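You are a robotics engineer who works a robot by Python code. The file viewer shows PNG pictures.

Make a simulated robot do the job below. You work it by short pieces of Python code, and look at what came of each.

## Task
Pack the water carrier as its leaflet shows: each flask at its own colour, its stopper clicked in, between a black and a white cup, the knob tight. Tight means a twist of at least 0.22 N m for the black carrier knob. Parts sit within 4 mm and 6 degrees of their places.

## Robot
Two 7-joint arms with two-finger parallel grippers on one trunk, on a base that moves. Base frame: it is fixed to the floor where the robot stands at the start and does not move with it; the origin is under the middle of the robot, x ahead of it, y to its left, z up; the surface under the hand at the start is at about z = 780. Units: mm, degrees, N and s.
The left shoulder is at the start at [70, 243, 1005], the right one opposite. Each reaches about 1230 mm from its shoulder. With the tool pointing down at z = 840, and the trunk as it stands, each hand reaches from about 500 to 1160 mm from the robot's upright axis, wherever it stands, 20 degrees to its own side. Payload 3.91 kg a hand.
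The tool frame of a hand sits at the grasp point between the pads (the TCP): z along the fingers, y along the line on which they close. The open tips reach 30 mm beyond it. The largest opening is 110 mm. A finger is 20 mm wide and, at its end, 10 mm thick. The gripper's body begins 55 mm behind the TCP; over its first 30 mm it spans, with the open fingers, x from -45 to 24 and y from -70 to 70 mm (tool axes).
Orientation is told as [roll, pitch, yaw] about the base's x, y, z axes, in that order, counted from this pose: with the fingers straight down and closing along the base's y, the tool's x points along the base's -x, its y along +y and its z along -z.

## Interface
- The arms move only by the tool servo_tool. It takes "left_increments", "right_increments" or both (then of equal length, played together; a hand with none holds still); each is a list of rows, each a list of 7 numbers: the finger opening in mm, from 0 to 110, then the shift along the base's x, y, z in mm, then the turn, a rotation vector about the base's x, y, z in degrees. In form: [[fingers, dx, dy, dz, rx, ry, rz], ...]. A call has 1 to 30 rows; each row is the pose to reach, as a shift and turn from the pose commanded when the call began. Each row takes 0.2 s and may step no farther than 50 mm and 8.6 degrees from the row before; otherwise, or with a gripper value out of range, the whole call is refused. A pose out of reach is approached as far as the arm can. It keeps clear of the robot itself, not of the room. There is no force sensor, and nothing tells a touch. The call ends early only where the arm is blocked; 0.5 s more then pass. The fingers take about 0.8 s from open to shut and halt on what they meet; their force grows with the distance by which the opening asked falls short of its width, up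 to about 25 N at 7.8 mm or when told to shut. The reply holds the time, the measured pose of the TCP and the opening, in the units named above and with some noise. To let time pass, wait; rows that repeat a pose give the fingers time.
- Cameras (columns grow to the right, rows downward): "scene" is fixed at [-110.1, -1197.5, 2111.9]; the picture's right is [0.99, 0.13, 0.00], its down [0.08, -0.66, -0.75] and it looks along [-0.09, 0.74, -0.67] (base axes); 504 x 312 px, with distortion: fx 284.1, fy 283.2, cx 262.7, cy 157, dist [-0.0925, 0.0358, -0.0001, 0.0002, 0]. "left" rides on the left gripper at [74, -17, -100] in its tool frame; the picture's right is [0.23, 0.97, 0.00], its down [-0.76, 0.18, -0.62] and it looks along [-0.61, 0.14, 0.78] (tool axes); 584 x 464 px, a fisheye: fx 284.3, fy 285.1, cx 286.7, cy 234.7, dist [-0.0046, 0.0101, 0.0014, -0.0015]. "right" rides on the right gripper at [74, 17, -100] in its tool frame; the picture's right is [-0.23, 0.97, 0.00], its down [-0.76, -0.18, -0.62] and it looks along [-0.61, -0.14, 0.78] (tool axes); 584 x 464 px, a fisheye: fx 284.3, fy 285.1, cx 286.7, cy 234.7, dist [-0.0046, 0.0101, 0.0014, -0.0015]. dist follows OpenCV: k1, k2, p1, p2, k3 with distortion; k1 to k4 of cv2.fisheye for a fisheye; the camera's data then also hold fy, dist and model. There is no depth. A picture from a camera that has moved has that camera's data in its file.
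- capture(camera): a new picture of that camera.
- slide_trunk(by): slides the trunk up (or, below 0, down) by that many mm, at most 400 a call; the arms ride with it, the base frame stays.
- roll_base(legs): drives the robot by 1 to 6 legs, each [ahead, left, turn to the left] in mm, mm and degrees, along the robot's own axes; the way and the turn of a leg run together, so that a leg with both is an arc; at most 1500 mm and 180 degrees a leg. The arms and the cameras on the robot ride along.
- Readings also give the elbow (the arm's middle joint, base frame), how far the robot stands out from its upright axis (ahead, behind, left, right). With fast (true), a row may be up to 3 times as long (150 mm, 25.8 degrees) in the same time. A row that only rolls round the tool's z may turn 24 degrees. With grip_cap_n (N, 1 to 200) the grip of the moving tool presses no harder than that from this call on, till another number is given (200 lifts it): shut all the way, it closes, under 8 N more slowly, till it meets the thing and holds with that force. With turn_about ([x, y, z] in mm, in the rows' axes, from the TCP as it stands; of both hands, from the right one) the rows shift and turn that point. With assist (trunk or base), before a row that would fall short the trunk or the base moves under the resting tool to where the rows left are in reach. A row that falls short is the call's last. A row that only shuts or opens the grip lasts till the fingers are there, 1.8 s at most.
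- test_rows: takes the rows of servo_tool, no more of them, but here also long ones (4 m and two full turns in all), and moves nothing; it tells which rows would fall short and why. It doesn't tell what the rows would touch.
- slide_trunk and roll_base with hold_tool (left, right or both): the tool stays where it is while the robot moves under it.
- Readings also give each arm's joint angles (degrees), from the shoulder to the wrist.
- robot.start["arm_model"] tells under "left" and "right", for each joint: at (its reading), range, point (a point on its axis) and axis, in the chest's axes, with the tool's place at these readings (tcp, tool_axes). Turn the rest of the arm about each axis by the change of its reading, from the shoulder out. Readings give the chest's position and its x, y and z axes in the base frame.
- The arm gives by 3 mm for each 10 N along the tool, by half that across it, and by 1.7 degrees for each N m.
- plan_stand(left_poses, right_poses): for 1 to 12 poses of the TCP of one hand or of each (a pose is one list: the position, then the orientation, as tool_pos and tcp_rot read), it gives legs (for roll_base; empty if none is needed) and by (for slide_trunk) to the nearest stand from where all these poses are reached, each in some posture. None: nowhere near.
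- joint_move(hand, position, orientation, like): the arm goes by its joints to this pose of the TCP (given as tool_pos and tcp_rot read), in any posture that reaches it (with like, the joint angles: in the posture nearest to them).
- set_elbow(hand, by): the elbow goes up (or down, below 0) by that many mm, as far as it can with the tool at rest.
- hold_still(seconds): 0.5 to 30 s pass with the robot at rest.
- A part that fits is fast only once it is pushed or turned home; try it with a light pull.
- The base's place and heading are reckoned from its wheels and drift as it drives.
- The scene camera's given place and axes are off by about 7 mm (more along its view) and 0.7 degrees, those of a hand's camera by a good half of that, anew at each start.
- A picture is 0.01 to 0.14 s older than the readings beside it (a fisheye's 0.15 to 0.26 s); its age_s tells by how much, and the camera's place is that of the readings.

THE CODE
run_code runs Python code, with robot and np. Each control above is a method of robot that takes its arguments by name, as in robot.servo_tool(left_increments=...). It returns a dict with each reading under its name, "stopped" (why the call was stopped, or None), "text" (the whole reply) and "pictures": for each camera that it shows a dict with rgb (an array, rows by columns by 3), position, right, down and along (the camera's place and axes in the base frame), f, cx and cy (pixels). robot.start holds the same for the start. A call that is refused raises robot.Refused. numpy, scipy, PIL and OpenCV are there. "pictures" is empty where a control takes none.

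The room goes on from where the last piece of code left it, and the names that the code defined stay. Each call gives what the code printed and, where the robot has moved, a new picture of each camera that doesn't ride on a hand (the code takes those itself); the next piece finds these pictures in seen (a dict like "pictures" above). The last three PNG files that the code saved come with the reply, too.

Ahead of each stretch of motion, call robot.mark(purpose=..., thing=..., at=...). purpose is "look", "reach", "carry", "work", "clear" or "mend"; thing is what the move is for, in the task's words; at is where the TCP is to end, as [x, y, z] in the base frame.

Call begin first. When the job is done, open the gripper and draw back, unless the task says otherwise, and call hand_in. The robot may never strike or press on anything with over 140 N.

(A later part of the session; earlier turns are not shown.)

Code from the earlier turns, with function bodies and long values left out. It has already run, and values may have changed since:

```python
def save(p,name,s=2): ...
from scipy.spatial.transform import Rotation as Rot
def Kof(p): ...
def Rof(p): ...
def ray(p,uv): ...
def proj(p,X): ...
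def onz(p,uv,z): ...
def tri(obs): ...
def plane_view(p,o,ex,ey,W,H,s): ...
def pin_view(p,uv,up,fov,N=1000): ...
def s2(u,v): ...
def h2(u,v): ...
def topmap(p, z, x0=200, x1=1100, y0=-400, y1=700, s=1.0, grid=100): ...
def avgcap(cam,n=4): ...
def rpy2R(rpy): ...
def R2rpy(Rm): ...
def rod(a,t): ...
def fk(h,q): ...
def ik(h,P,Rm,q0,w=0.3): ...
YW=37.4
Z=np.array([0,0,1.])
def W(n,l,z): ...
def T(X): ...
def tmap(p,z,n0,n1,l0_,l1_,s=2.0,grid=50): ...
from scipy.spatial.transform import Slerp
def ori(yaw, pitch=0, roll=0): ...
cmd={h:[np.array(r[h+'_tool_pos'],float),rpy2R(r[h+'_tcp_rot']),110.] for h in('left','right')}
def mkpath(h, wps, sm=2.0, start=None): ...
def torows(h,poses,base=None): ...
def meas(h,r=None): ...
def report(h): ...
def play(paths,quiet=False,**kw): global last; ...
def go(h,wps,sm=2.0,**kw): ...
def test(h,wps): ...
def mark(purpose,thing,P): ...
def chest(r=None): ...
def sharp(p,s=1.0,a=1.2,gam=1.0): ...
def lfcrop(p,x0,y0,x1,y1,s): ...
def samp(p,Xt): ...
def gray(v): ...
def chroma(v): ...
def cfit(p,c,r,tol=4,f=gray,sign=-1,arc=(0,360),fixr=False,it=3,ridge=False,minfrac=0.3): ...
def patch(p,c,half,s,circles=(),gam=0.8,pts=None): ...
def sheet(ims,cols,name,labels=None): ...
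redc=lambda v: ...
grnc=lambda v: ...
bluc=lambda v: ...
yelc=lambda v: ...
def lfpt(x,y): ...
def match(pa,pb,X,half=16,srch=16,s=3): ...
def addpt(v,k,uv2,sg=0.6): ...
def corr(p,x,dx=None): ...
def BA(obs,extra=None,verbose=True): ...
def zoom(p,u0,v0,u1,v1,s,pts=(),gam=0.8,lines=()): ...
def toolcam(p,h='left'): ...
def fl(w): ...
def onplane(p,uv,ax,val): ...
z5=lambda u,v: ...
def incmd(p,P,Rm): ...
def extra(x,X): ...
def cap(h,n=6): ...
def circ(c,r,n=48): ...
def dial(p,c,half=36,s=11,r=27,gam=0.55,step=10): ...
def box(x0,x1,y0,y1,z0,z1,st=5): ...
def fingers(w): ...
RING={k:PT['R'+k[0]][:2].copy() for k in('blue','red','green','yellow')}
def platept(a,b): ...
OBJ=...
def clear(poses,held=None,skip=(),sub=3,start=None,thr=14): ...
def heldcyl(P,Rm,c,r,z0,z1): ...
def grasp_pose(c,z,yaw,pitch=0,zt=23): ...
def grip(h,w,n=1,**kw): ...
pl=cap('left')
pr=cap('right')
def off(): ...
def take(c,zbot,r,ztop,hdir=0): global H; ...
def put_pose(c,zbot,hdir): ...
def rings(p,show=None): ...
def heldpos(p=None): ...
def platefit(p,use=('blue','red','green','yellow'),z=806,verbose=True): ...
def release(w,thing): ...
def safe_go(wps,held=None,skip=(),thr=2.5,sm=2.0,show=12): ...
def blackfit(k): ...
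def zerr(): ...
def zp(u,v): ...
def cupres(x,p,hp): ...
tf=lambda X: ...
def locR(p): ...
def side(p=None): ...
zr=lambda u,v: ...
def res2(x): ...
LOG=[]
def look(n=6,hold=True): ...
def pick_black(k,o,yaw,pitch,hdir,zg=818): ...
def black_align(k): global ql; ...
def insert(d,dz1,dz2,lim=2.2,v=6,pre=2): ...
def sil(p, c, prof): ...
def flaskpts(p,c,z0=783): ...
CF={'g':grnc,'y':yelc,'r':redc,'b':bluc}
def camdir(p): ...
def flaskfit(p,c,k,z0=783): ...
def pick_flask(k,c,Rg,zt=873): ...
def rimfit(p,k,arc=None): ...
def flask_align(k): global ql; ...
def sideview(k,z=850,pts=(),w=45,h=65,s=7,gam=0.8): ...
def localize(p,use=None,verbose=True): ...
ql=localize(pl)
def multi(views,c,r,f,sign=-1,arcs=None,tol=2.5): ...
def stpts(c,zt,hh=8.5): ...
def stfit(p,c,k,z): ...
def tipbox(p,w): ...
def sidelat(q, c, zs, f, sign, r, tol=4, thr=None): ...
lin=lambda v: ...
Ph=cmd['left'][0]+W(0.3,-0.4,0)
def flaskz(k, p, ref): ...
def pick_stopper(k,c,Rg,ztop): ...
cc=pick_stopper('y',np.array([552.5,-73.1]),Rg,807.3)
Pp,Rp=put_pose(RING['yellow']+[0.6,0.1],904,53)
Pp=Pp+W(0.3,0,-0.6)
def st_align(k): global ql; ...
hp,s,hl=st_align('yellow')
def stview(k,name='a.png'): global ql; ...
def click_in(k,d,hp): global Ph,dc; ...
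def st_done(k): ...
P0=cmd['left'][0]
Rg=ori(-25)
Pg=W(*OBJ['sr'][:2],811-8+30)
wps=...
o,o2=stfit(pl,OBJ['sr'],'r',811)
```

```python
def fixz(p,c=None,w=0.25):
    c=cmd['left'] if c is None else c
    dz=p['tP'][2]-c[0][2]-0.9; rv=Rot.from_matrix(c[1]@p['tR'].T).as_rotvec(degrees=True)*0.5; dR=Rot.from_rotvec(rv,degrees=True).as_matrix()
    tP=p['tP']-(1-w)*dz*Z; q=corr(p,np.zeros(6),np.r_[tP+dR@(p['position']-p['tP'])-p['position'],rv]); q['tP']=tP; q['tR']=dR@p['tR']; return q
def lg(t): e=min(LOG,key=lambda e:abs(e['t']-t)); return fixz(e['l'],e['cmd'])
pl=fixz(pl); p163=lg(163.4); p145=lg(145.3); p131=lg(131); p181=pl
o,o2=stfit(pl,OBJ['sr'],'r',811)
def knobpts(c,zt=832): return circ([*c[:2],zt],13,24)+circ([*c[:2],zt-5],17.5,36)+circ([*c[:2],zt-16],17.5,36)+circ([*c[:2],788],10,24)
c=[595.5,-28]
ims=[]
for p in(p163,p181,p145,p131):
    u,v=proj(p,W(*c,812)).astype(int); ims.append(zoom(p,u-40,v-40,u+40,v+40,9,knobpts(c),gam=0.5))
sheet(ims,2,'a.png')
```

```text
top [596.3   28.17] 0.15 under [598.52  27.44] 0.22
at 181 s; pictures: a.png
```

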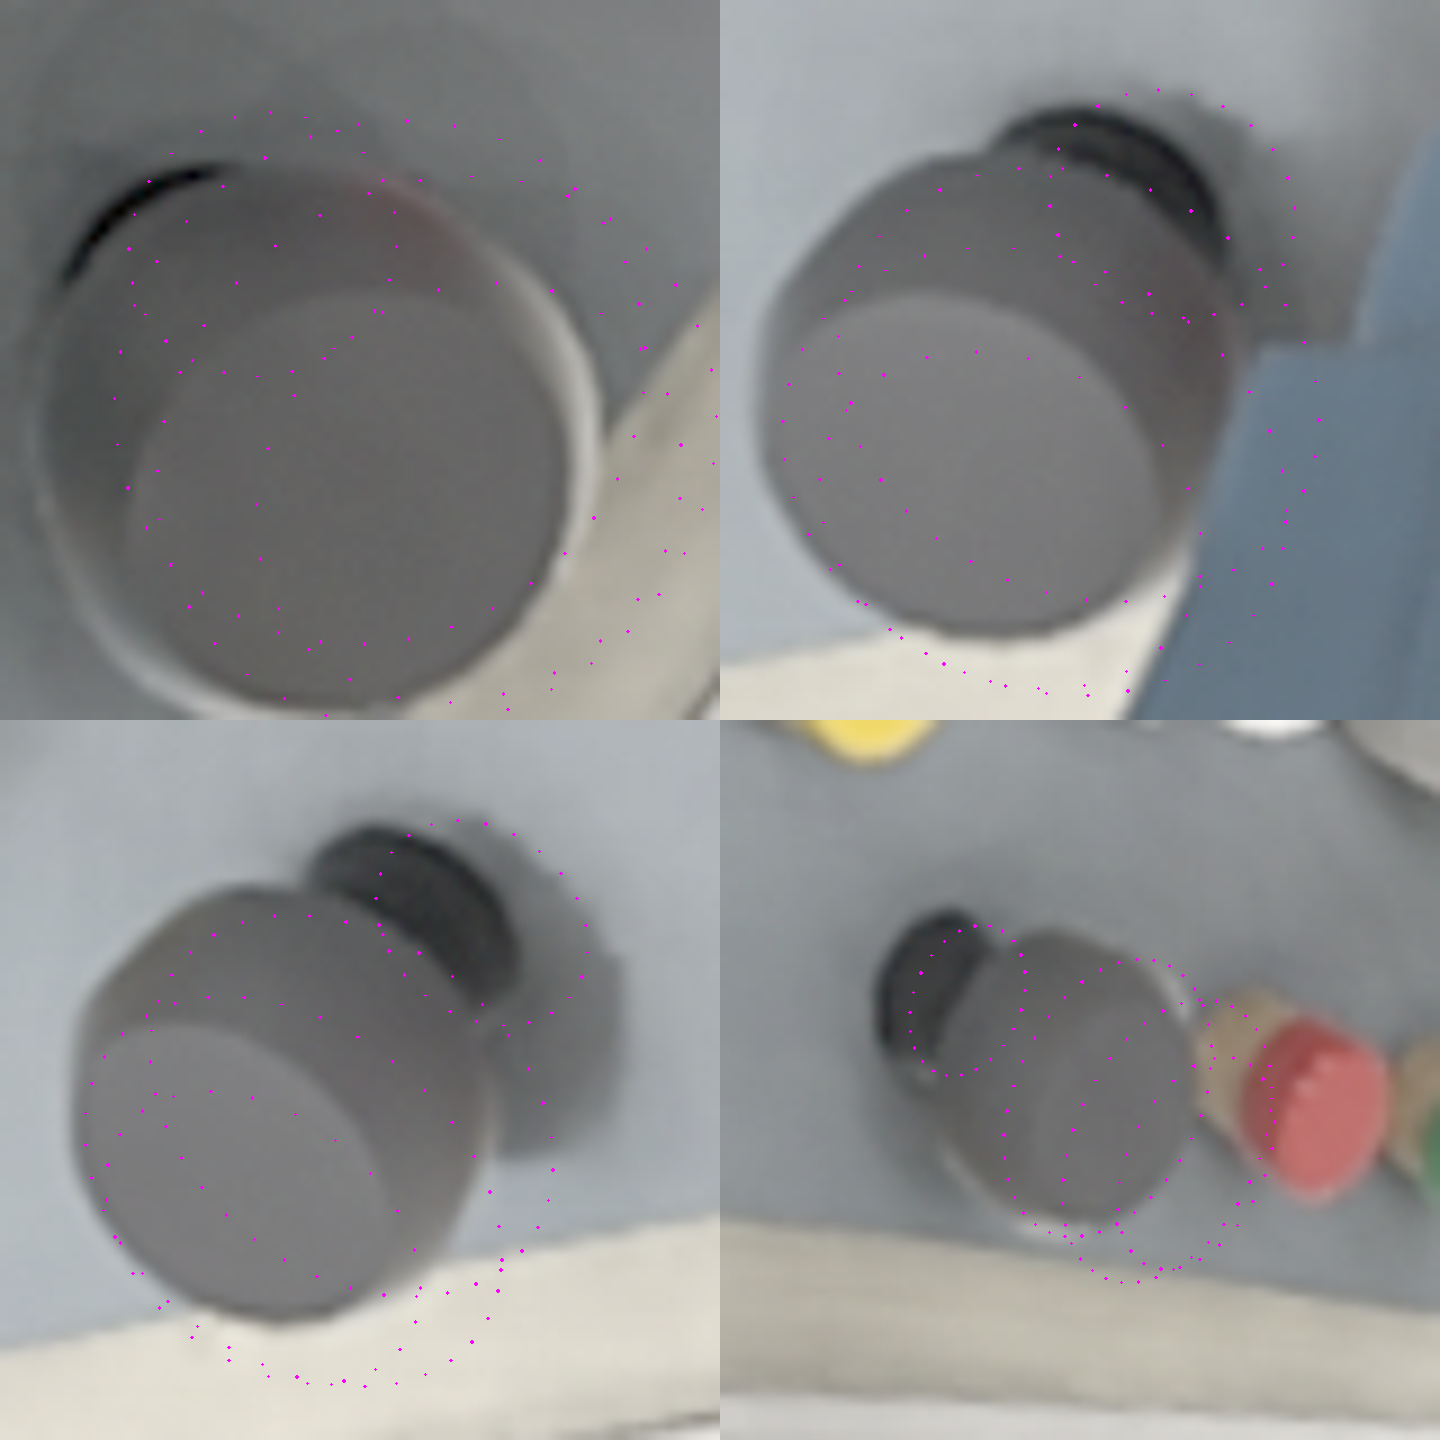

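```python
OBJ['knob']=[592,-33,18,828]
_look2=look
def lookf(n=6,hold=True):
    global pl
    look(n,hold); pl=fixz(pl)
def pick_stopper(k,c,Rg,ztop):
    key='s'+k; OBJ[key][:2]=c[:2]; d=off(); d[2]=0
    go('left',[(W(*c[:2],ztop-8.0+30)-d+0.5*Rg[:,1],Rg,None,11)],1.0)
    if zerr()>2.5: raise RuntimeError('blocked')
    lookf(4,False); o,o2=stfit(pl,c,k,ztop)
    if o['mad']>0.45 or np.linalg.norm(o['c'][:2]-c[:2])>5: save(pl,'l.png'); raise RuntimeError('moved')
    grip('left',0); lookf()
    a=camdir(pl); o=cfit(pl,(*c[:2],ztop-0.5),10.7,tol=2.5,f=CF[k],sign=-1,arc=(a+125,a+240),fixr=True); print(o['c'],o['mad'])
    cc=o['c'][:2]
    take(cc,ztop-16.5,10.7,ztop,0); H['R']=cmd['left'][1].T@Rot.from_euler('z',YW,degrees=True).as_matrix(); H['p'][1]=-0.45; OBJ[key][3]=ztop-9
    return cc
cc=pick_stopper('r',o['c'],Rg,811.5)
zoom(pl,235,145,325,235,8,stpts(cc,811.5,9),gam=0.6).save('b.png')
Pp,Rp=put_pose(RING['red']+[0.5,1.2],904,0); P0=cmd['left'][0]; Pp=Pp+W(0.3,-0.3,-0.8)
mark('carry','red stopper',Pp-13*Z)
wps=[(P0+W(0,0,26),None,None,14),(P0+W(-8,-25,100),None,None),(W(550,-200,985),Rp,None),(W(512,-400,985),Rp,None),(Pp+W(0,8,32),Rp,None,35),(Pp+W(0,0,16),Rp,None,22),(Pp,Rp,None,10)]
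safe_go(wps,H['cyl'],sm=1.6,show=20,skip=('sr',)); lookf()
hp,s,hl=st_align('red')
```

```text
left T [596.9  28.5 832.6] err [ 1.6  0.5 -0.9] rot err [ 0.13  0.27 -0.2 ] grip 31.5 q [99, 56, -121, 101, 90, -66, 34] elbow [ 321.  398. 1237.] t 181.7
true-cmd [ 0.06 -1.    0.1 ] [ 0.1   0.13 -0.01] grip 31.5
top [592.9   27.74] 0.21 under [593.17  27.32] 0.15
grip 20.5
true-cmd [ 0.04 -0.88  2.14] [ 0.14  0.17 -0.04] grip 20.2
[594.63224056  26.54159631 811.        ] 0.11545600285400326
in hand [ 0.41 -0.85 39.71]
18 rows {('fing', 'sg'): (12.5, 0), ('fing', 'knob'): (11.5, 0), ('fing', 'mat'): (17.0, 0), ('held', 'Fr'): (7.7, 17), ('fing', 'Fr'): (17.4, 17)}
left T [ 519.1 -464.   944.5] err [1.1 0.1 1.6] rot err [ 0.13  0.27 -0.2 ] grip 20.2 q [100, 13, -111, 86, 102, -72, 59] elbow [ 425.   13. 1286.] t 187.3
true-cmd [ 1.43 -1.03  0.06] [ 0.27  0.12 -0.03] grip 20.2
 localize [('b', 44), ('r', 41), ('g', 13), ('y', 15)] [-0.47  1.09  0.89] [ 0.01 -0.05 -0.01] dr -0.01 mad 0.1 tool-cmd [1.05 0.07 1.64]
held [1.85 1.07] z 904.8 shoulder [0.13 1.43] 0.01 hole [0.65 1.46]
side plug [(906.34, 0.9, 5.8), (907.34, 1.0, 6.0), (908.34, 1.1, 6.0)] held along 1.41 [ 0.95 -0.32]
at 188 s; pictures: scene, b.png, a.png
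```

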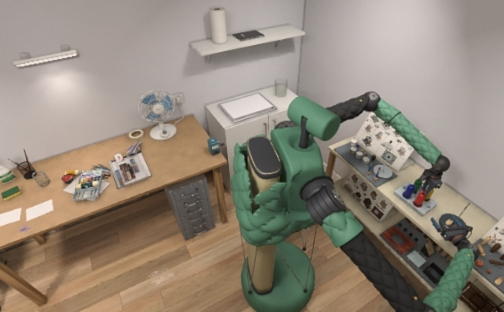

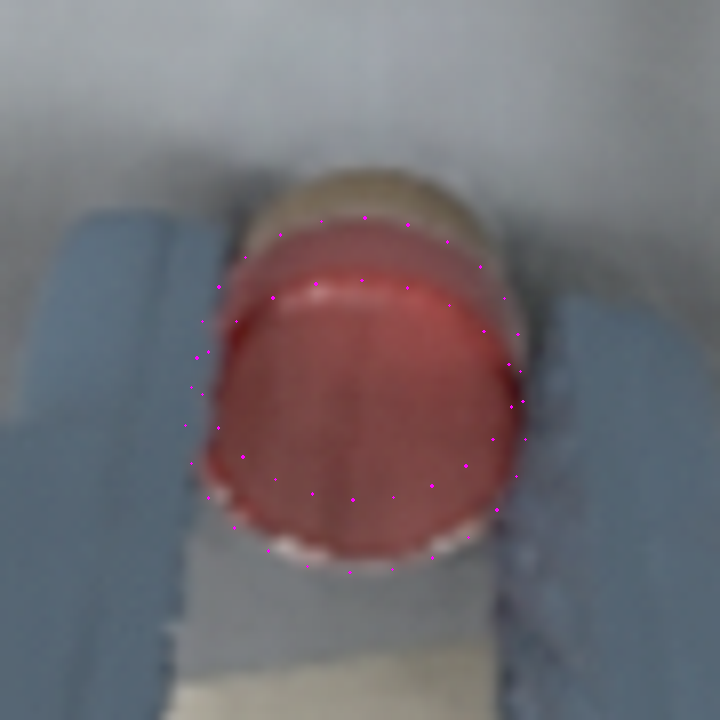

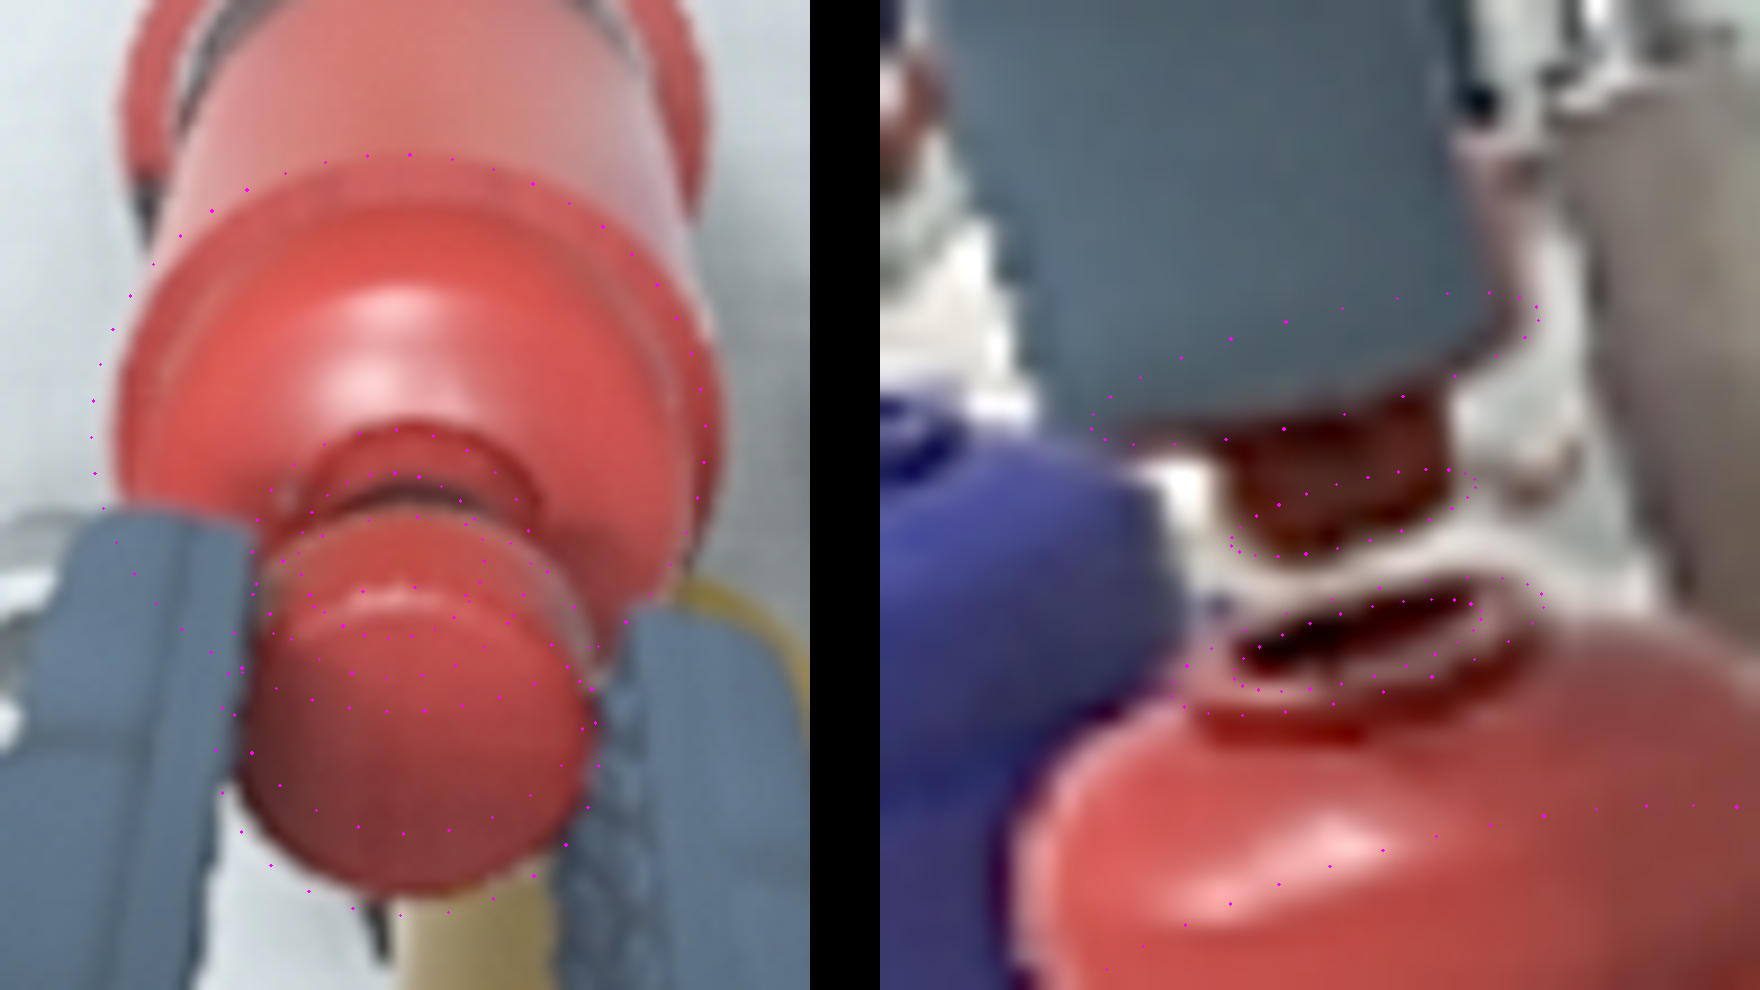

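```python
click_in('red',[-0.95,0.0],hp)
```

```text
left T [ 517.4 -461.6  932.9] err [0.3 2.5 0.2] rot err [ 0.13  0.27 -0.2 ] grip 20.2 q [100, 13, -112, 86, 101, -72, 60] elbow [ 425.   15. 1277.] t 188.8
left T [ 515.9 -464.1  929.5] err [-1.2  0.   6.8] rot err [ 0.04  0.09 -0.2 ] grip 20.2 q [99, 13, -111, 86, 101, -71, 60] elbow [ 428.   10. 1278.] t 189.8
true-cmd [ 1.44 -0.09  6.56] [ 0.02 -0.02 -0.06] grip 20.2
 localize [('b', 44), ('r', 41), ('y', 13)] [-0.62  0.07  0.81] [0.03 0.   0.1 ] dr -0.03 mad 0.08 tool-cmd [0.85 0.15 7.35]
head underside z 897.8 xy [0.71 1.09]
left T [ 516.5 -462.9  933. ] err [-0.6  1.2 -0.2] rot err [ 0.13  0.27 -0.2 ] grip 20.2 q [100, 13, -111, 86, 101, -72, 60] elbow [ 427.   16. 1279.] t 191.4
true-cmd [-0.19 -0.26  1.49] [ 0.16  0.15 -0.08] grip 20.2
 localize [('b', 44), ('r', 40), ('g', 11)] [ 0.58  0.36 -0.14] [ 0.04 -0.05  0.14] dr -0.09 mad 0.08 tool-cmd [0.53 0.35 1.39]
head underside z 902.3 xy [0.3  1.38]
[[825.0, 828.6], [882.1, 886.1]]
at 192 s; pictures: scene, a.png
```

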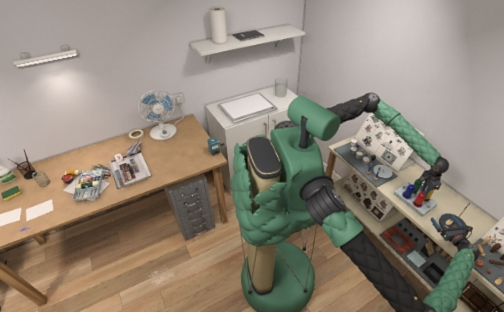

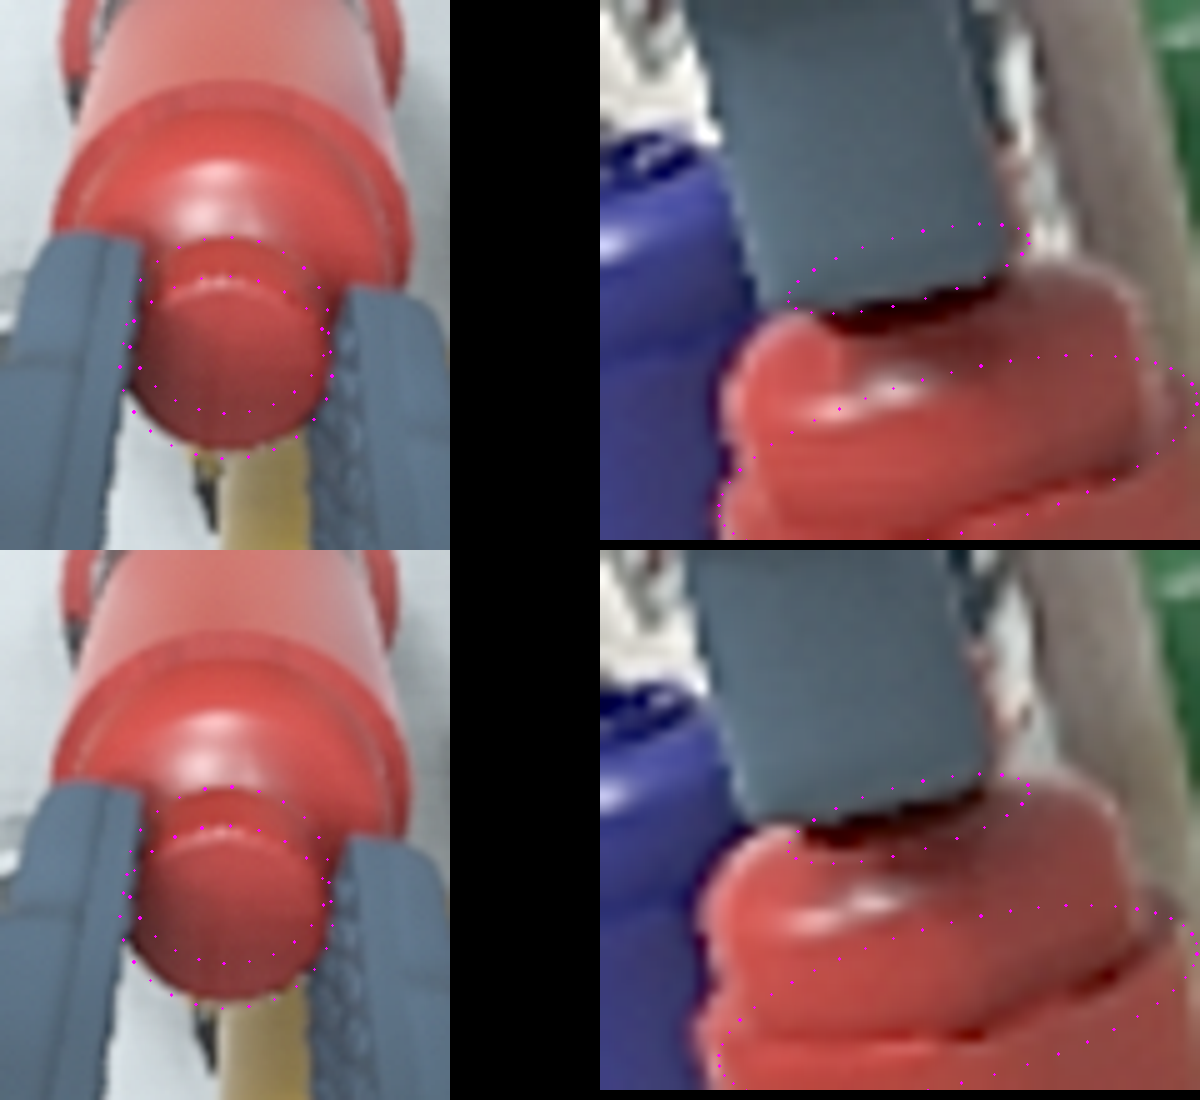

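```python
st_done('red')
oo=cfit(p145,(595.9,163.7,823),21.7,tol=3,arc=(-60,150)); print(oo['c'],oo['r']); o,o2=stfit(p145,OBJ['sb'],'b',811.5); OBJ['sb'][:2]=o['c'][:2]-[0.5,0.5]
for yaw in(-85,-75,-65,-55):
    Pg=W(*OBJ['sb'][:2],833.5); print(yaw,clear([[Pg,ori(yaw),32.]],start=[Pg+40*Z,ori(yaw),32.],thr=25))
P0=cmd['left'][0]; Rg=ori(-78)
mark('reach','blue stopper',Pg)
wps=[(P0+W(0,0,24),None,None,22),(P0+W(-8,15,45),None,None,35),(W(520,-330,975),ori(-35),None),(W(570,0,950),ori(-70),None),(Pg+W(-3,-15,85),Rg,None),(Pg+52*Z,Rg,None,35),(Pg+24*Z,Rg,None,22)]
safe_go(wps,sm=1.6,show=20)
lookf(); save(pl,'l.png')
o,o2=stfit(pl,OBJ['sb'],'b',811.5)
sheet([zoom(pl,240,140,320,220,10,stpts(o['c'],811.5,9)),sideview('red',880,circ([*RING['red'],907.8],10.7)+circ([*RING['red'],898.8],10.7),w=35,h=40,s=11)],2,'a.png')
```

```text
left T [ 516.3 -464.1  929.7] err [-0.8  0.   1.3] rot err [ 0.13  0.27 -0.2 ] grip 20.2 q [99, 13, -111, 86, 101, -72, 60] elbow [ 426.   13. 1275.] t 192.5
grip 32.5
[597.17793436 164.88450395 823.        ] 21.83817094863557
top [597.16 119.81] 0.1 under [596.82 119.55] 0.11
-85 {('fing', 'w3'): (14.3, 0), ('fing', 'w4'): (14.4, 0), ('fing', 'sb'): (5.2, 0), ('fing', 'mat'): (15.5, 0)}
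-75 {('fing', 'w3'): (15.5, 0), ('fing', 'w4'): (11.4, 0), ('fing', 'sb'): (5.2, 0), ('fing', 'sg'): (22.8, 0), ('fing', 'mat'): (15.5, 0)}
-65 {('fing', 'w3'): (15.0, 0), ('fing', 'w4'): (8.6, 0), ('fing', 'sb'): (5.2, 0), ('fing', 'sg'): (19.8, 0), ('body', 'leaflet'): (24.6, 0), ('fing', 'mat'): (15.5, 0)}
-55 {('fing', 'w3'): (14.0, 0), ('fing', 'w4'): (4.8, 0), ('fing', 'sb'): (5.2, 0), ('fing', 'sg'): (15.7, 0), ('body', 'leaflet'): (24.0, 0), ('fing', 'mat'): (15.5, 0)}
18 rows {('fing', 'post'): (16.0, 0), ('fing', 'stud'): (13.2, 0), ('fing', 'Fr'): (5.2, 0), ('fing', 'Sr'): (4.0, 0), ('fing', 'w4'): (13.2, 17), ('fing', 'sb'): (17.3, 17)}
left T [596.6 118.9 855.6] err [-0.1 -0.4 -1.9] rot err [-0.04  0.2   0.1 ] grip 32.5 q [102, 65, -122, 102, 90, -68, -27] elbow [ 265.  459. 1232.] t 197.6
true-cmd [-1.42 -1.76  0.46] [-0.02  0.13  0.13] grip 32.5
top [596.18 119.27] 0.11 under [596.25 119.67] 0.1
at 198 s; pictures: scene, l.png, a.png
```

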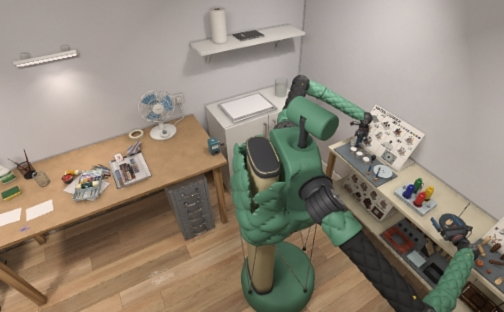

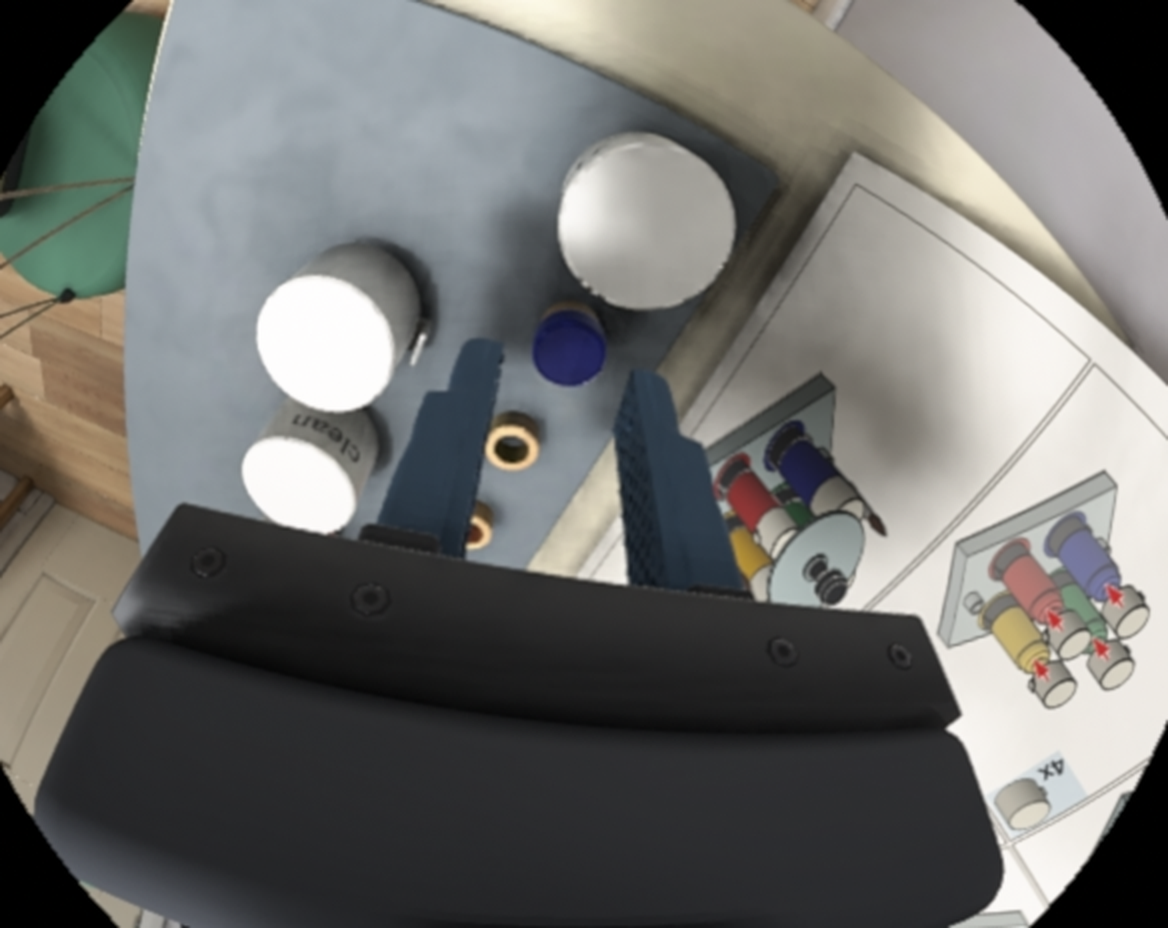

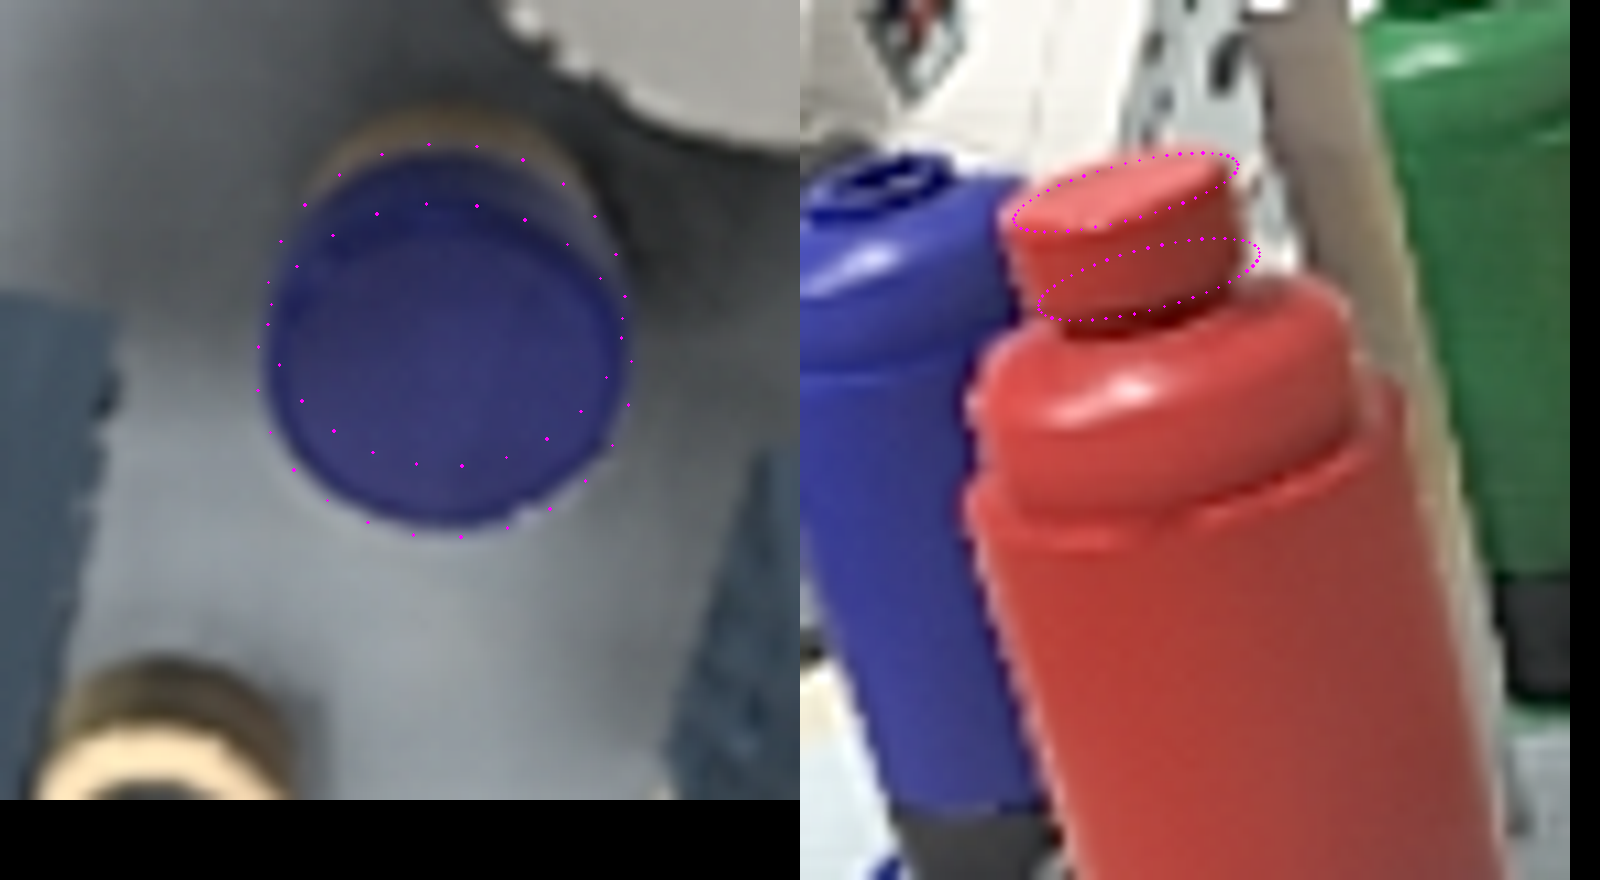

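```python
import inspect
print(o['c'] if 'c' in o else o, cmd['left'][0], cmd['left'][2], T(cmd['left'][0]))
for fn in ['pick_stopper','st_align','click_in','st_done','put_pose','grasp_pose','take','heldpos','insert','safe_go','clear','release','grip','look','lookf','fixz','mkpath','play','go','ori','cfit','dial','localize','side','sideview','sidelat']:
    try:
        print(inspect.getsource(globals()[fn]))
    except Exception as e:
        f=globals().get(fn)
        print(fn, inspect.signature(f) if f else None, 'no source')
print(OBJ)
```

```text
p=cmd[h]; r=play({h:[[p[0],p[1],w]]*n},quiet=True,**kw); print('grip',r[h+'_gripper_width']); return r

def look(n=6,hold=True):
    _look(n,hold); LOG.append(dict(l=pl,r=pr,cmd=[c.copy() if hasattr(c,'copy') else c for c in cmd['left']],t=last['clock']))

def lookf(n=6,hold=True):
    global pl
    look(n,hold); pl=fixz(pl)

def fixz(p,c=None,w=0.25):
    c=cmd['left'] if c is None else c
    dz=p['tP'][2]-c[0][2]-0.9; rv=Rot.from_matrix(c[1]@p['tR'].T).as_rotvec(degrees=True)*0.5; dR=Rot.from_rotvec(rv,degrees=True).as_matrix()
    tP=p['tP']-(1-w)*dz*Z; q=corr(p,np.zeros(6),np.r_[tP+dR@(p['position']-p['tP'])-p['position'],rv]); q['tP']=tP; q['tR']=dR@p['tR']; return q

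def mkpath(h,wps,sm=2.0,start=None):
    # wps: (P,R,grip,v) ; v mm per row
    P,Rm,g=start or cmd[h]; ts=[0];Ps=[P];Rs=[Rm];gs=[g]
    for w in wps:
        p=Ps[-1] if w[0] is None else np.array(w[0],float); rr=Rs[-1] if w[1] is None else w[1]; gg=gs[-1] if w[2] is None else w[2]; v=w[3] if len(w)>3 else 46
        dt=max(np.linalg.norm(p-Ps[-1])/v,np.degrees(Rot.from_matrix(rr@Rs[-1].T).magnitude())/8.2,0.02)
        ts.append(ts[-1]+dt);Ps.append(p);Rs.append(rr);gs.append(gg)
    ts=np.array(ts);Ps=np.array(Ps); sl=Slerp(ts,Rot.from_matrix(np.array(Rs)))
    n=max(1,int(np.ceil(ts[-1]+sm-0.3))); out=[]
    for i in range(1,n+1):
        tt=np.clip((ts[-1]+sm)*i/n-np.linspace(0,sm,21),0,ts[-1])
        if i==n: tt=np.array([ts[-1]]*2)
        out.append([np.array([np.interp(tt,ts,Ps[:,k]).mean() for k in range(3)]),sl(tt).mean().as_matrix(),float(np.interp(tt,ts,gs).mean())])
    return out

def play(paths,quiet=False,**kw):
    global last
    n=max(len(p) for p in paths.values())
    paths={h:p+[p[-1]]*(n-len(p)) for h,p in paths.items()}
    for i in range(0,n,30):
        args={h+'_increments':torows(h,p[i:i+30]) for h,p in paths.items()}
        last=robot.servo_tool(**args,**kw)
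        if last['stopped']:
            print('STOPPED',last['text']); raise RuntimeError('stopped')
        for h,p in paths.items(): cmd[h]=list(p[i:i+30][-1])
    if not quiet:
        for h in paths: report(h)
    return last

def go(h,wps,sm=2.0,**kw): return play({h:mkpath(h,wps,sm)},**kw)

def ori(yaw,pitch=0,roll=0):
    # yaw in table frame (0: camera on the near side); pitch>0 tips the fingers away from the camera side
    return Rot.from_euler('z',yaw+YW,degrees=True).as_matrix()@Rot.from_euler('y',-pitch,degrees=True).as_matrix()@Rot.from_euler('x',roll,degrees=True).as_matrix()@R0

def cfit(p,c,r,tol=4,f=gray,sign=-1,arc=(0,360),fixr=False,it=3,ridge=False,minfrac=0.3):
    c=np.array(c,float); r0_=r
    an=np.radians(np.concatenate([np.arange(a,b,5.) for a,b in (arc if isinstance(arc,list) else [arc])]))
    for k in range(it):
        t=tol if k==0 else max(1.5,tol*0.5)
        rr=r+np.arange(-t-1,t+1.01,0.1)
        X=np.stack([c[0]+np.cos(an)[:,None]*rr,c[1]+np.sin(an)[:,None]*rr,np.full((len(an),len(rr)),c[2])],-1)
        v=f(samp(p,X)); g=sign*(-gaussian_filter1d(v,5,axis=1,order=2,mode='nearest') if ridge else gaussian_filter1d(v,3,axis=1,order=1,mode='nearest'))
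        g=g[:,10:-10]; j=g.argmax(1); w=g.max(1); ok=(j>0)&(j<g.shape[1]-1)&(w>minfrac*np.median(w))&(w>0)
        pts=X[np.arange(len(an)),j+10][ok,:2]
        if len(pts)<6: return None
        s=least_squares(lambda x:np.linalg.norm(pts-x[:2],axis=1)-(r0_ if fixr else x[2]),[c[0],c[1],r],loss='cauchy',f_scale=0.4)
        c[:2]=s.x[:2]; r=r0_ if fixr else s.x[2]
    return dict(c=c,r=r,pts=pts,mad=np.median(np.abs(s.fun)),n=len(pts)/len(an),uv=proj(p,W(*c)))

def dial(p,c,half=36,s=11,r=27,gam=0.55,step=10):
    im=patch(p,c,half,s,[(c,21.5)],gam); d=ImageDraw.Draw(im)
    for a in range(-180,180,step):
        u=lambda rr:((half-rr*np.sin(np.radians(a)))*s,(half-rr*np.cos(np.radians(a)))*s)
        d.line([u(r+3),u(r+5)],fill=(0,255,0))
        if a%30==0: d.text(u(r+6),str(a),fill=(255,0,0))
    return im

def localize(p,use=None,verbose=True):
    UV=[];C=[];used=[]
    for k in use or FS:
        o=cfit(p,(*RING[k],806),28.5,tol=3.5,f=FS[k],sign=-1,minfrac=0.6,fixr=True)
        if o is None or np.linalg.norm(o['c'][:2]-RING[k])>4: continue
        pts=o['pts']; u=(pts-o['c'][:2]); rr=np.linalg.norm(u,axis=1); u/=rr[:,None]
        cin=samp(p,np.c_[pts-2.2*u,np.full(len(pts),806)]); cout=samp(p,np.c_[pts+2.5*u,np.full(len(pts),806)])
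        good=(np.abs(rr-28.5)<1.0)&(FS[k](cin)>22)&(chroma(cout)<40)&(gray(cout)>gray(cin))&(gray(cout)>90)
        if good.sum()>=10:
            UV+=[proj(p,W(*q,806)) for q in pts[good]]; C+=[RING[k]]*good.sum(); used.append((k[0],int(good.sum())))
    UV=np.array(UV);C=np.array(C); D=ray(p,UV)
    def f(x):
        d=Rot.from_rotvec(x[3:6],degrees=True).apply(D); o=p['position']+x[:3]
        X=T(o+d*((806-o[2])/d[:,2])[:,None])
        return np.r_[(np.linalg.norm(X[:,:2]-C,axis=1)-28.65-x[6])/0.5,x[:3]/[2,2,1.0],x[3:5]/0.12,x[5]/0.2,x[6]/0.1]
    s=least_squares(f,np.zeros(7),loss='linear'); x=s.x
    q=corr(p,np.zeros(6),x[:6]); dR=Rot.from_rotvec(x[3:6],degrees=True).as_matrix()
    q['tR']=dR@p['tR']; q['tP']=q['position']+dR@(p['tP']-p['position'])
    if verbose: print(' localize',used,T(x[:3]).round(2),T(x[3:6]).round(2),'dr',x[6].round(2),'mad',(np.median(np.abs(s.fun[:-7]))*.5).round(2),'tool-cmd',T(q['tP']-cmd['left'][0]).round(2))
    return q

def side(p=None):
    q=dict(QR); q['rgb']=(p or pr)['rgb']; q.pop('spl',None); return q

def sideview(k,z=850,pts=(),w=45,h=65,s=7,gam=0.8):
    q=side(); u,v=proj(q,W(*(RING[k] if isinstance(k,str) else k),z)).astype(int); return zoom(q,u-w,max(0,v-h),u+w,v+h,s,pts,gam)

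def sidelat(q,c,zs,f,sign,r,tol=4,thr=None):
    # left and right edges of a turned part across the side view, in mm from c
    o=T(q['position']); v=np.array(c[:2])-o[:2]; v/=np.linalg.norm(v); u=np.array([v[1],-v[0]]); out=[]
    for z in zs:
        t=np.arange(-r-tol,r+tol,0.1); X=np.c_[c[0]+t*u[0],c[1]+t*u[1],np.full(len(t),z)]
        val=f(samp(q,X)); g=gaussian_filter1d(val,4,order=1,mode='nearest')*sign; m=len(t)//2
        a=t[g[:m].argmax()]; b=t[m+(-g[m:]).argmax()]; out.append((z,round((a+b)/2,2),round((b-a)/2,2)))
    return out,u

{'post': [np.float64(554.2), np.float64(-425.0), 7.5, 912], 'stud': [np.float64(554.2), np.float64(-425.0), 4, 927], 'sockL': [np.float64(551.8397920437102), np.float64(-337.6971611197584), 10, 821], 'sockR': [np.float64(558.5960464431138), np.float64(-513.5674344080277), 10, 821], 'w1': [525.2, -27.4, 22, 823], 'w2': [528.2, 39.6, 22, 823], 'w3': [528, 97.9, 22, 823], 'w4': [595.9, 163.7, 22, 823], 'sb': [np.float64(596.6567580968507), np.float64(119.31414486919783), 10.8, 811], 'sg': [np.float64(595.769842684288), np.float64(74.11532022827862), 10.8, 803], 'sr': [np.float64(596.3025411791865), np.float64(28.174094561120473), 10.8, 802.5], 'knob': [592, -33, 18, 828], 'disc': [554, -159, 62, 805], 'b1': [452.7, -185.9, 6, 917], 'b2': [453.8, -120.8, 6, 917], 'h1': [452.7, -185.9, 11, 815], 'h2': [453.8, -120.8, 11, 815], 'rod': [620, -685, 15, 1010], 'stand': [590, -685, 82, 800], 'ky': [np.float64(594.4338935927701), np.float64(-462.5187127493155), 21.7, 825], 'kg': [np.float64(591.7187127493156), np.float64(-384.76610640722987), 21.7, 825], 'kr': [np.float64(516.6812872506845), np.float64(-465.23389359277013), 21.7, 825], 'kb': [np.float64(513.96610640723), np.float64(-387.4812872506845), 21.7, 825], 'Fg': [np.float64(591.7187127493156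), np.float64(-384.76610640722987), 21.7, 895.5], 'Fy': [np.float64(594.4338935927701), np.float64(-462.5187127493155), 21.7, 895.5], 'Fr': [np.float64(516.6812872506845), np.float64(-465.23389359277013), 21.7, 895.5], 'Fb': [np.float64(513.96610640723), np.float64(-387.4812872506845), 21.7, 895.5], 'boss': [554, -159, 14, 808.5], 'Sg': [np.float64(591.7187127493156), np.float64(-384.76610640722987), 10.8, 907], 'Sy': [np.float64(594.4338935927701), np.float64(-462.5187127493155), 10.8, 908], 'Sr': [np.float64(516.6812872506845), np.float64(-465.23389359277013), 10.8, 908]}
at 198 s; pictures: none, as the robot has not moved
```

```python
print(o['c'], cmd['left'][2], T(cmd['left'][0]))
```

```text
[596.18248851 119.2702173  811.        ] 32.0 [596.6567581  119.31414487 857.5       ]
at 198 s; pictures: none, as the robot has not moved
```

```python
cc=pick_stopper('b',o['c'],Rg,811.5)
P0=cmd['left'][0].copy()
Pp,Rp=put_pose(RING['blue']+[0.6,-0.3],904,53); Pp+=W(0.3,0,-0.8)
print(T(Pp))
mark('carry','blue stopper',Pp)
Rmid=Slerp([0,1],Rot.from_matrix([Rg,Rp]))
safe_go([(P0+W(0,0,26),None,None,14),(P0+W(-8,-25,100),Rmid(0.15).as_matrix(),None),(W(550,-200,985),Rmid(0.7).as_matrix(),None),(Pp+W(0,8,32),Rp,None,35),(Pp+W(0,0,16),Rp,None,22),(Pp,Rp,None,10)],H['cyl'],sm=1.6,skip=('sb',))
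lookf(); hp,s,hl=st_align('blue')
```

```text
left T [597.3 120.4 833.8] err [-0.8 -0.8  0.3] rot err [-0.04  0.2   0.1 ] grip 32.5 q [100, 64, -121, 101, 90, -67, -27] elbow [ 273.  457. 1226.] t 199.8
true-cmd [-1.3  -0.26  0.44] [-0.07  0.08  0.11] grip 32.5
top [596.88 121.  ] 0.19 under [596.63 121.53] 0.11
grip 20.8
true-cmd [-1.65 -0.24  1.65] [-0.02  0.13  0.18] grip 20.8
[596.1505773  119.57156125 811.        ] 0.1975171015543573
in hand [-1.23 -0.51 39.59]
[ 513.93862419 -386.85227513  942.78681124]
20 rows {('fing', 'w4'): (10.3, 0), ('held', 'w4'): (11.2, 0), ('held', 'Fb'): (7.7, 19)}
left T [ 513.6 -386.4  942.8] err [-0.3  0.5  0. ] rot err [ 0.09 -0.04 -0.3 ] grip 20.8 q [102, 21, -113, 95, 100, -71, 60] elbow [ 426.   92. 1297.] t 205.9
true-cmd [0.29 0.5  0.68] [ 0.08  0.01 -0.24] grip 20.8
 localize [('b', 42), ('r', 41), ('y', 21)] [-0.43  0.36 -0.15] [-0.   -0.02  0.07] dr 0.01 mad 0.1 tool-cmd [-0.08  0.95  0.73]
held [0.83 0.68] z 903.9 shoulder [ 0.14 -0.44] 0.09 hole None
side plug [(905.43, -0.0, 5.4), (906.43, -0.1, 5.9), (907.43, -0.15, 6.25)] held along 0.64 [ 0.97 -0.25]
at 206 s; pictures: scene, a.png
```

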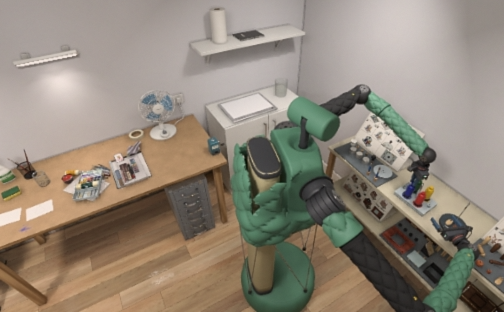

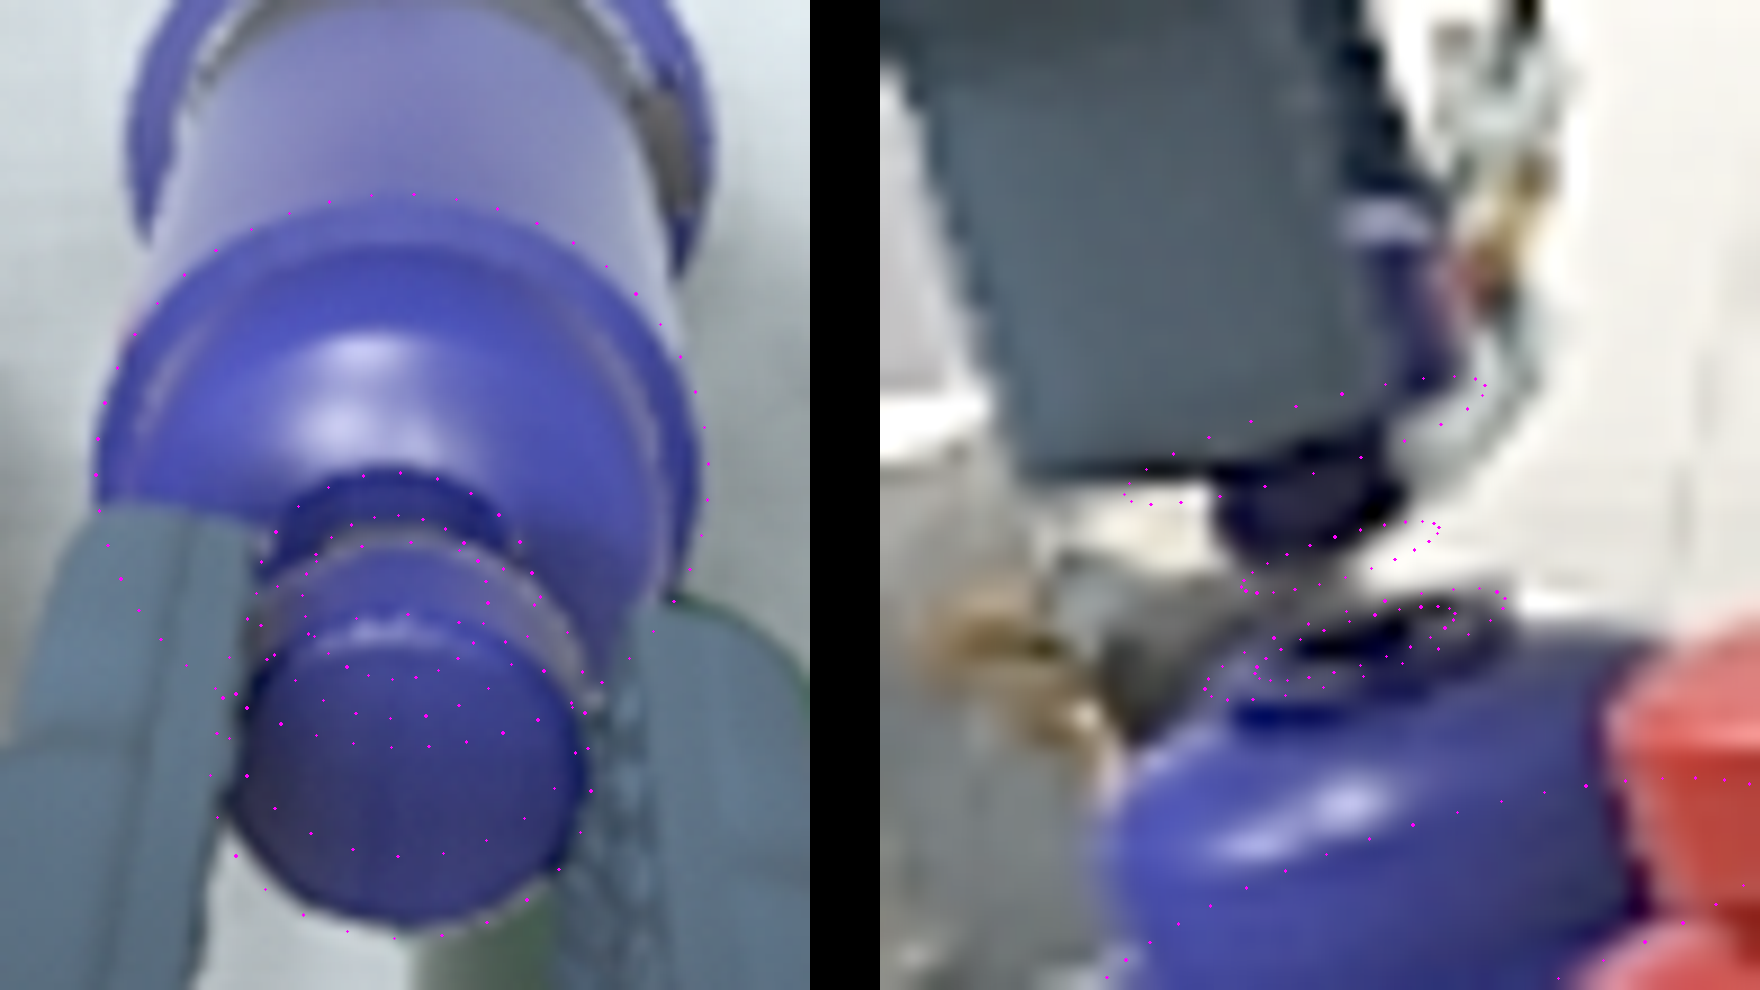

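```python
click_in('blue',np.array([0.2,-1.2]),hp)
```

```text
left T [ 513.1 -387.9  934.2] err [-1.   0.2  0.7] rot err [ 0.09 -0.04 -0.3 ] grip 20.8 q [102, 21, -113, 94, 100, -70, 60] elbow [ 427.   86. 1293.] t 207.3
left T [ 514.8 -387.7  929.9] err [0.6 0.4 6.4] rot err [ 0.09 -0.04 -0.3 ] grip 20.8 q [101, 20, -114, 94, 100, -70, 60] elbow [ 428.   84. 1291.] t 208.4
true-cmd [0.43 0.13 6.52] [-0.01  0.1  -0.17] grip 20.8
 localize [('b', 40), ('r', 41), ('y', 18)] [ 0.29  0.08 -0.29] [ 0.01 -0.01  0.14] dr -0.01 mad 0.08 tool-cmd [0.78 0.41 6.23]
head underside z 897.6 xy [ 1.82 -1.1 ]
left T [ 514.6 -388.4  933.8] err [ 0.4 -0.3 -0.2] rot err [ 0.22  0.01 -0.3 ] grip 20.8 q [102, 21, -113, 94, 100, -70, 60] elbow [ 429.   84. 1294.] t 209.8
true-cmd [ 0.42 -0.84  1.24] [ 0.05  0.07 -0.18] grip 20.8
 localize [('b', 40), ('r', 42), ('y', 18)] [-0.05  0.79 -0.3 ] [ 0.01 -0.02  0.1 ] dr -0.01 mad 0.09 tool-cmd [0.44 0.11 0.97]
head underside z 902.8 xy [ 1.5  -1.35]
[[824.8, 829.0], [884.4, 889.2]]
at 210 s; pictures: scene, a.png
```

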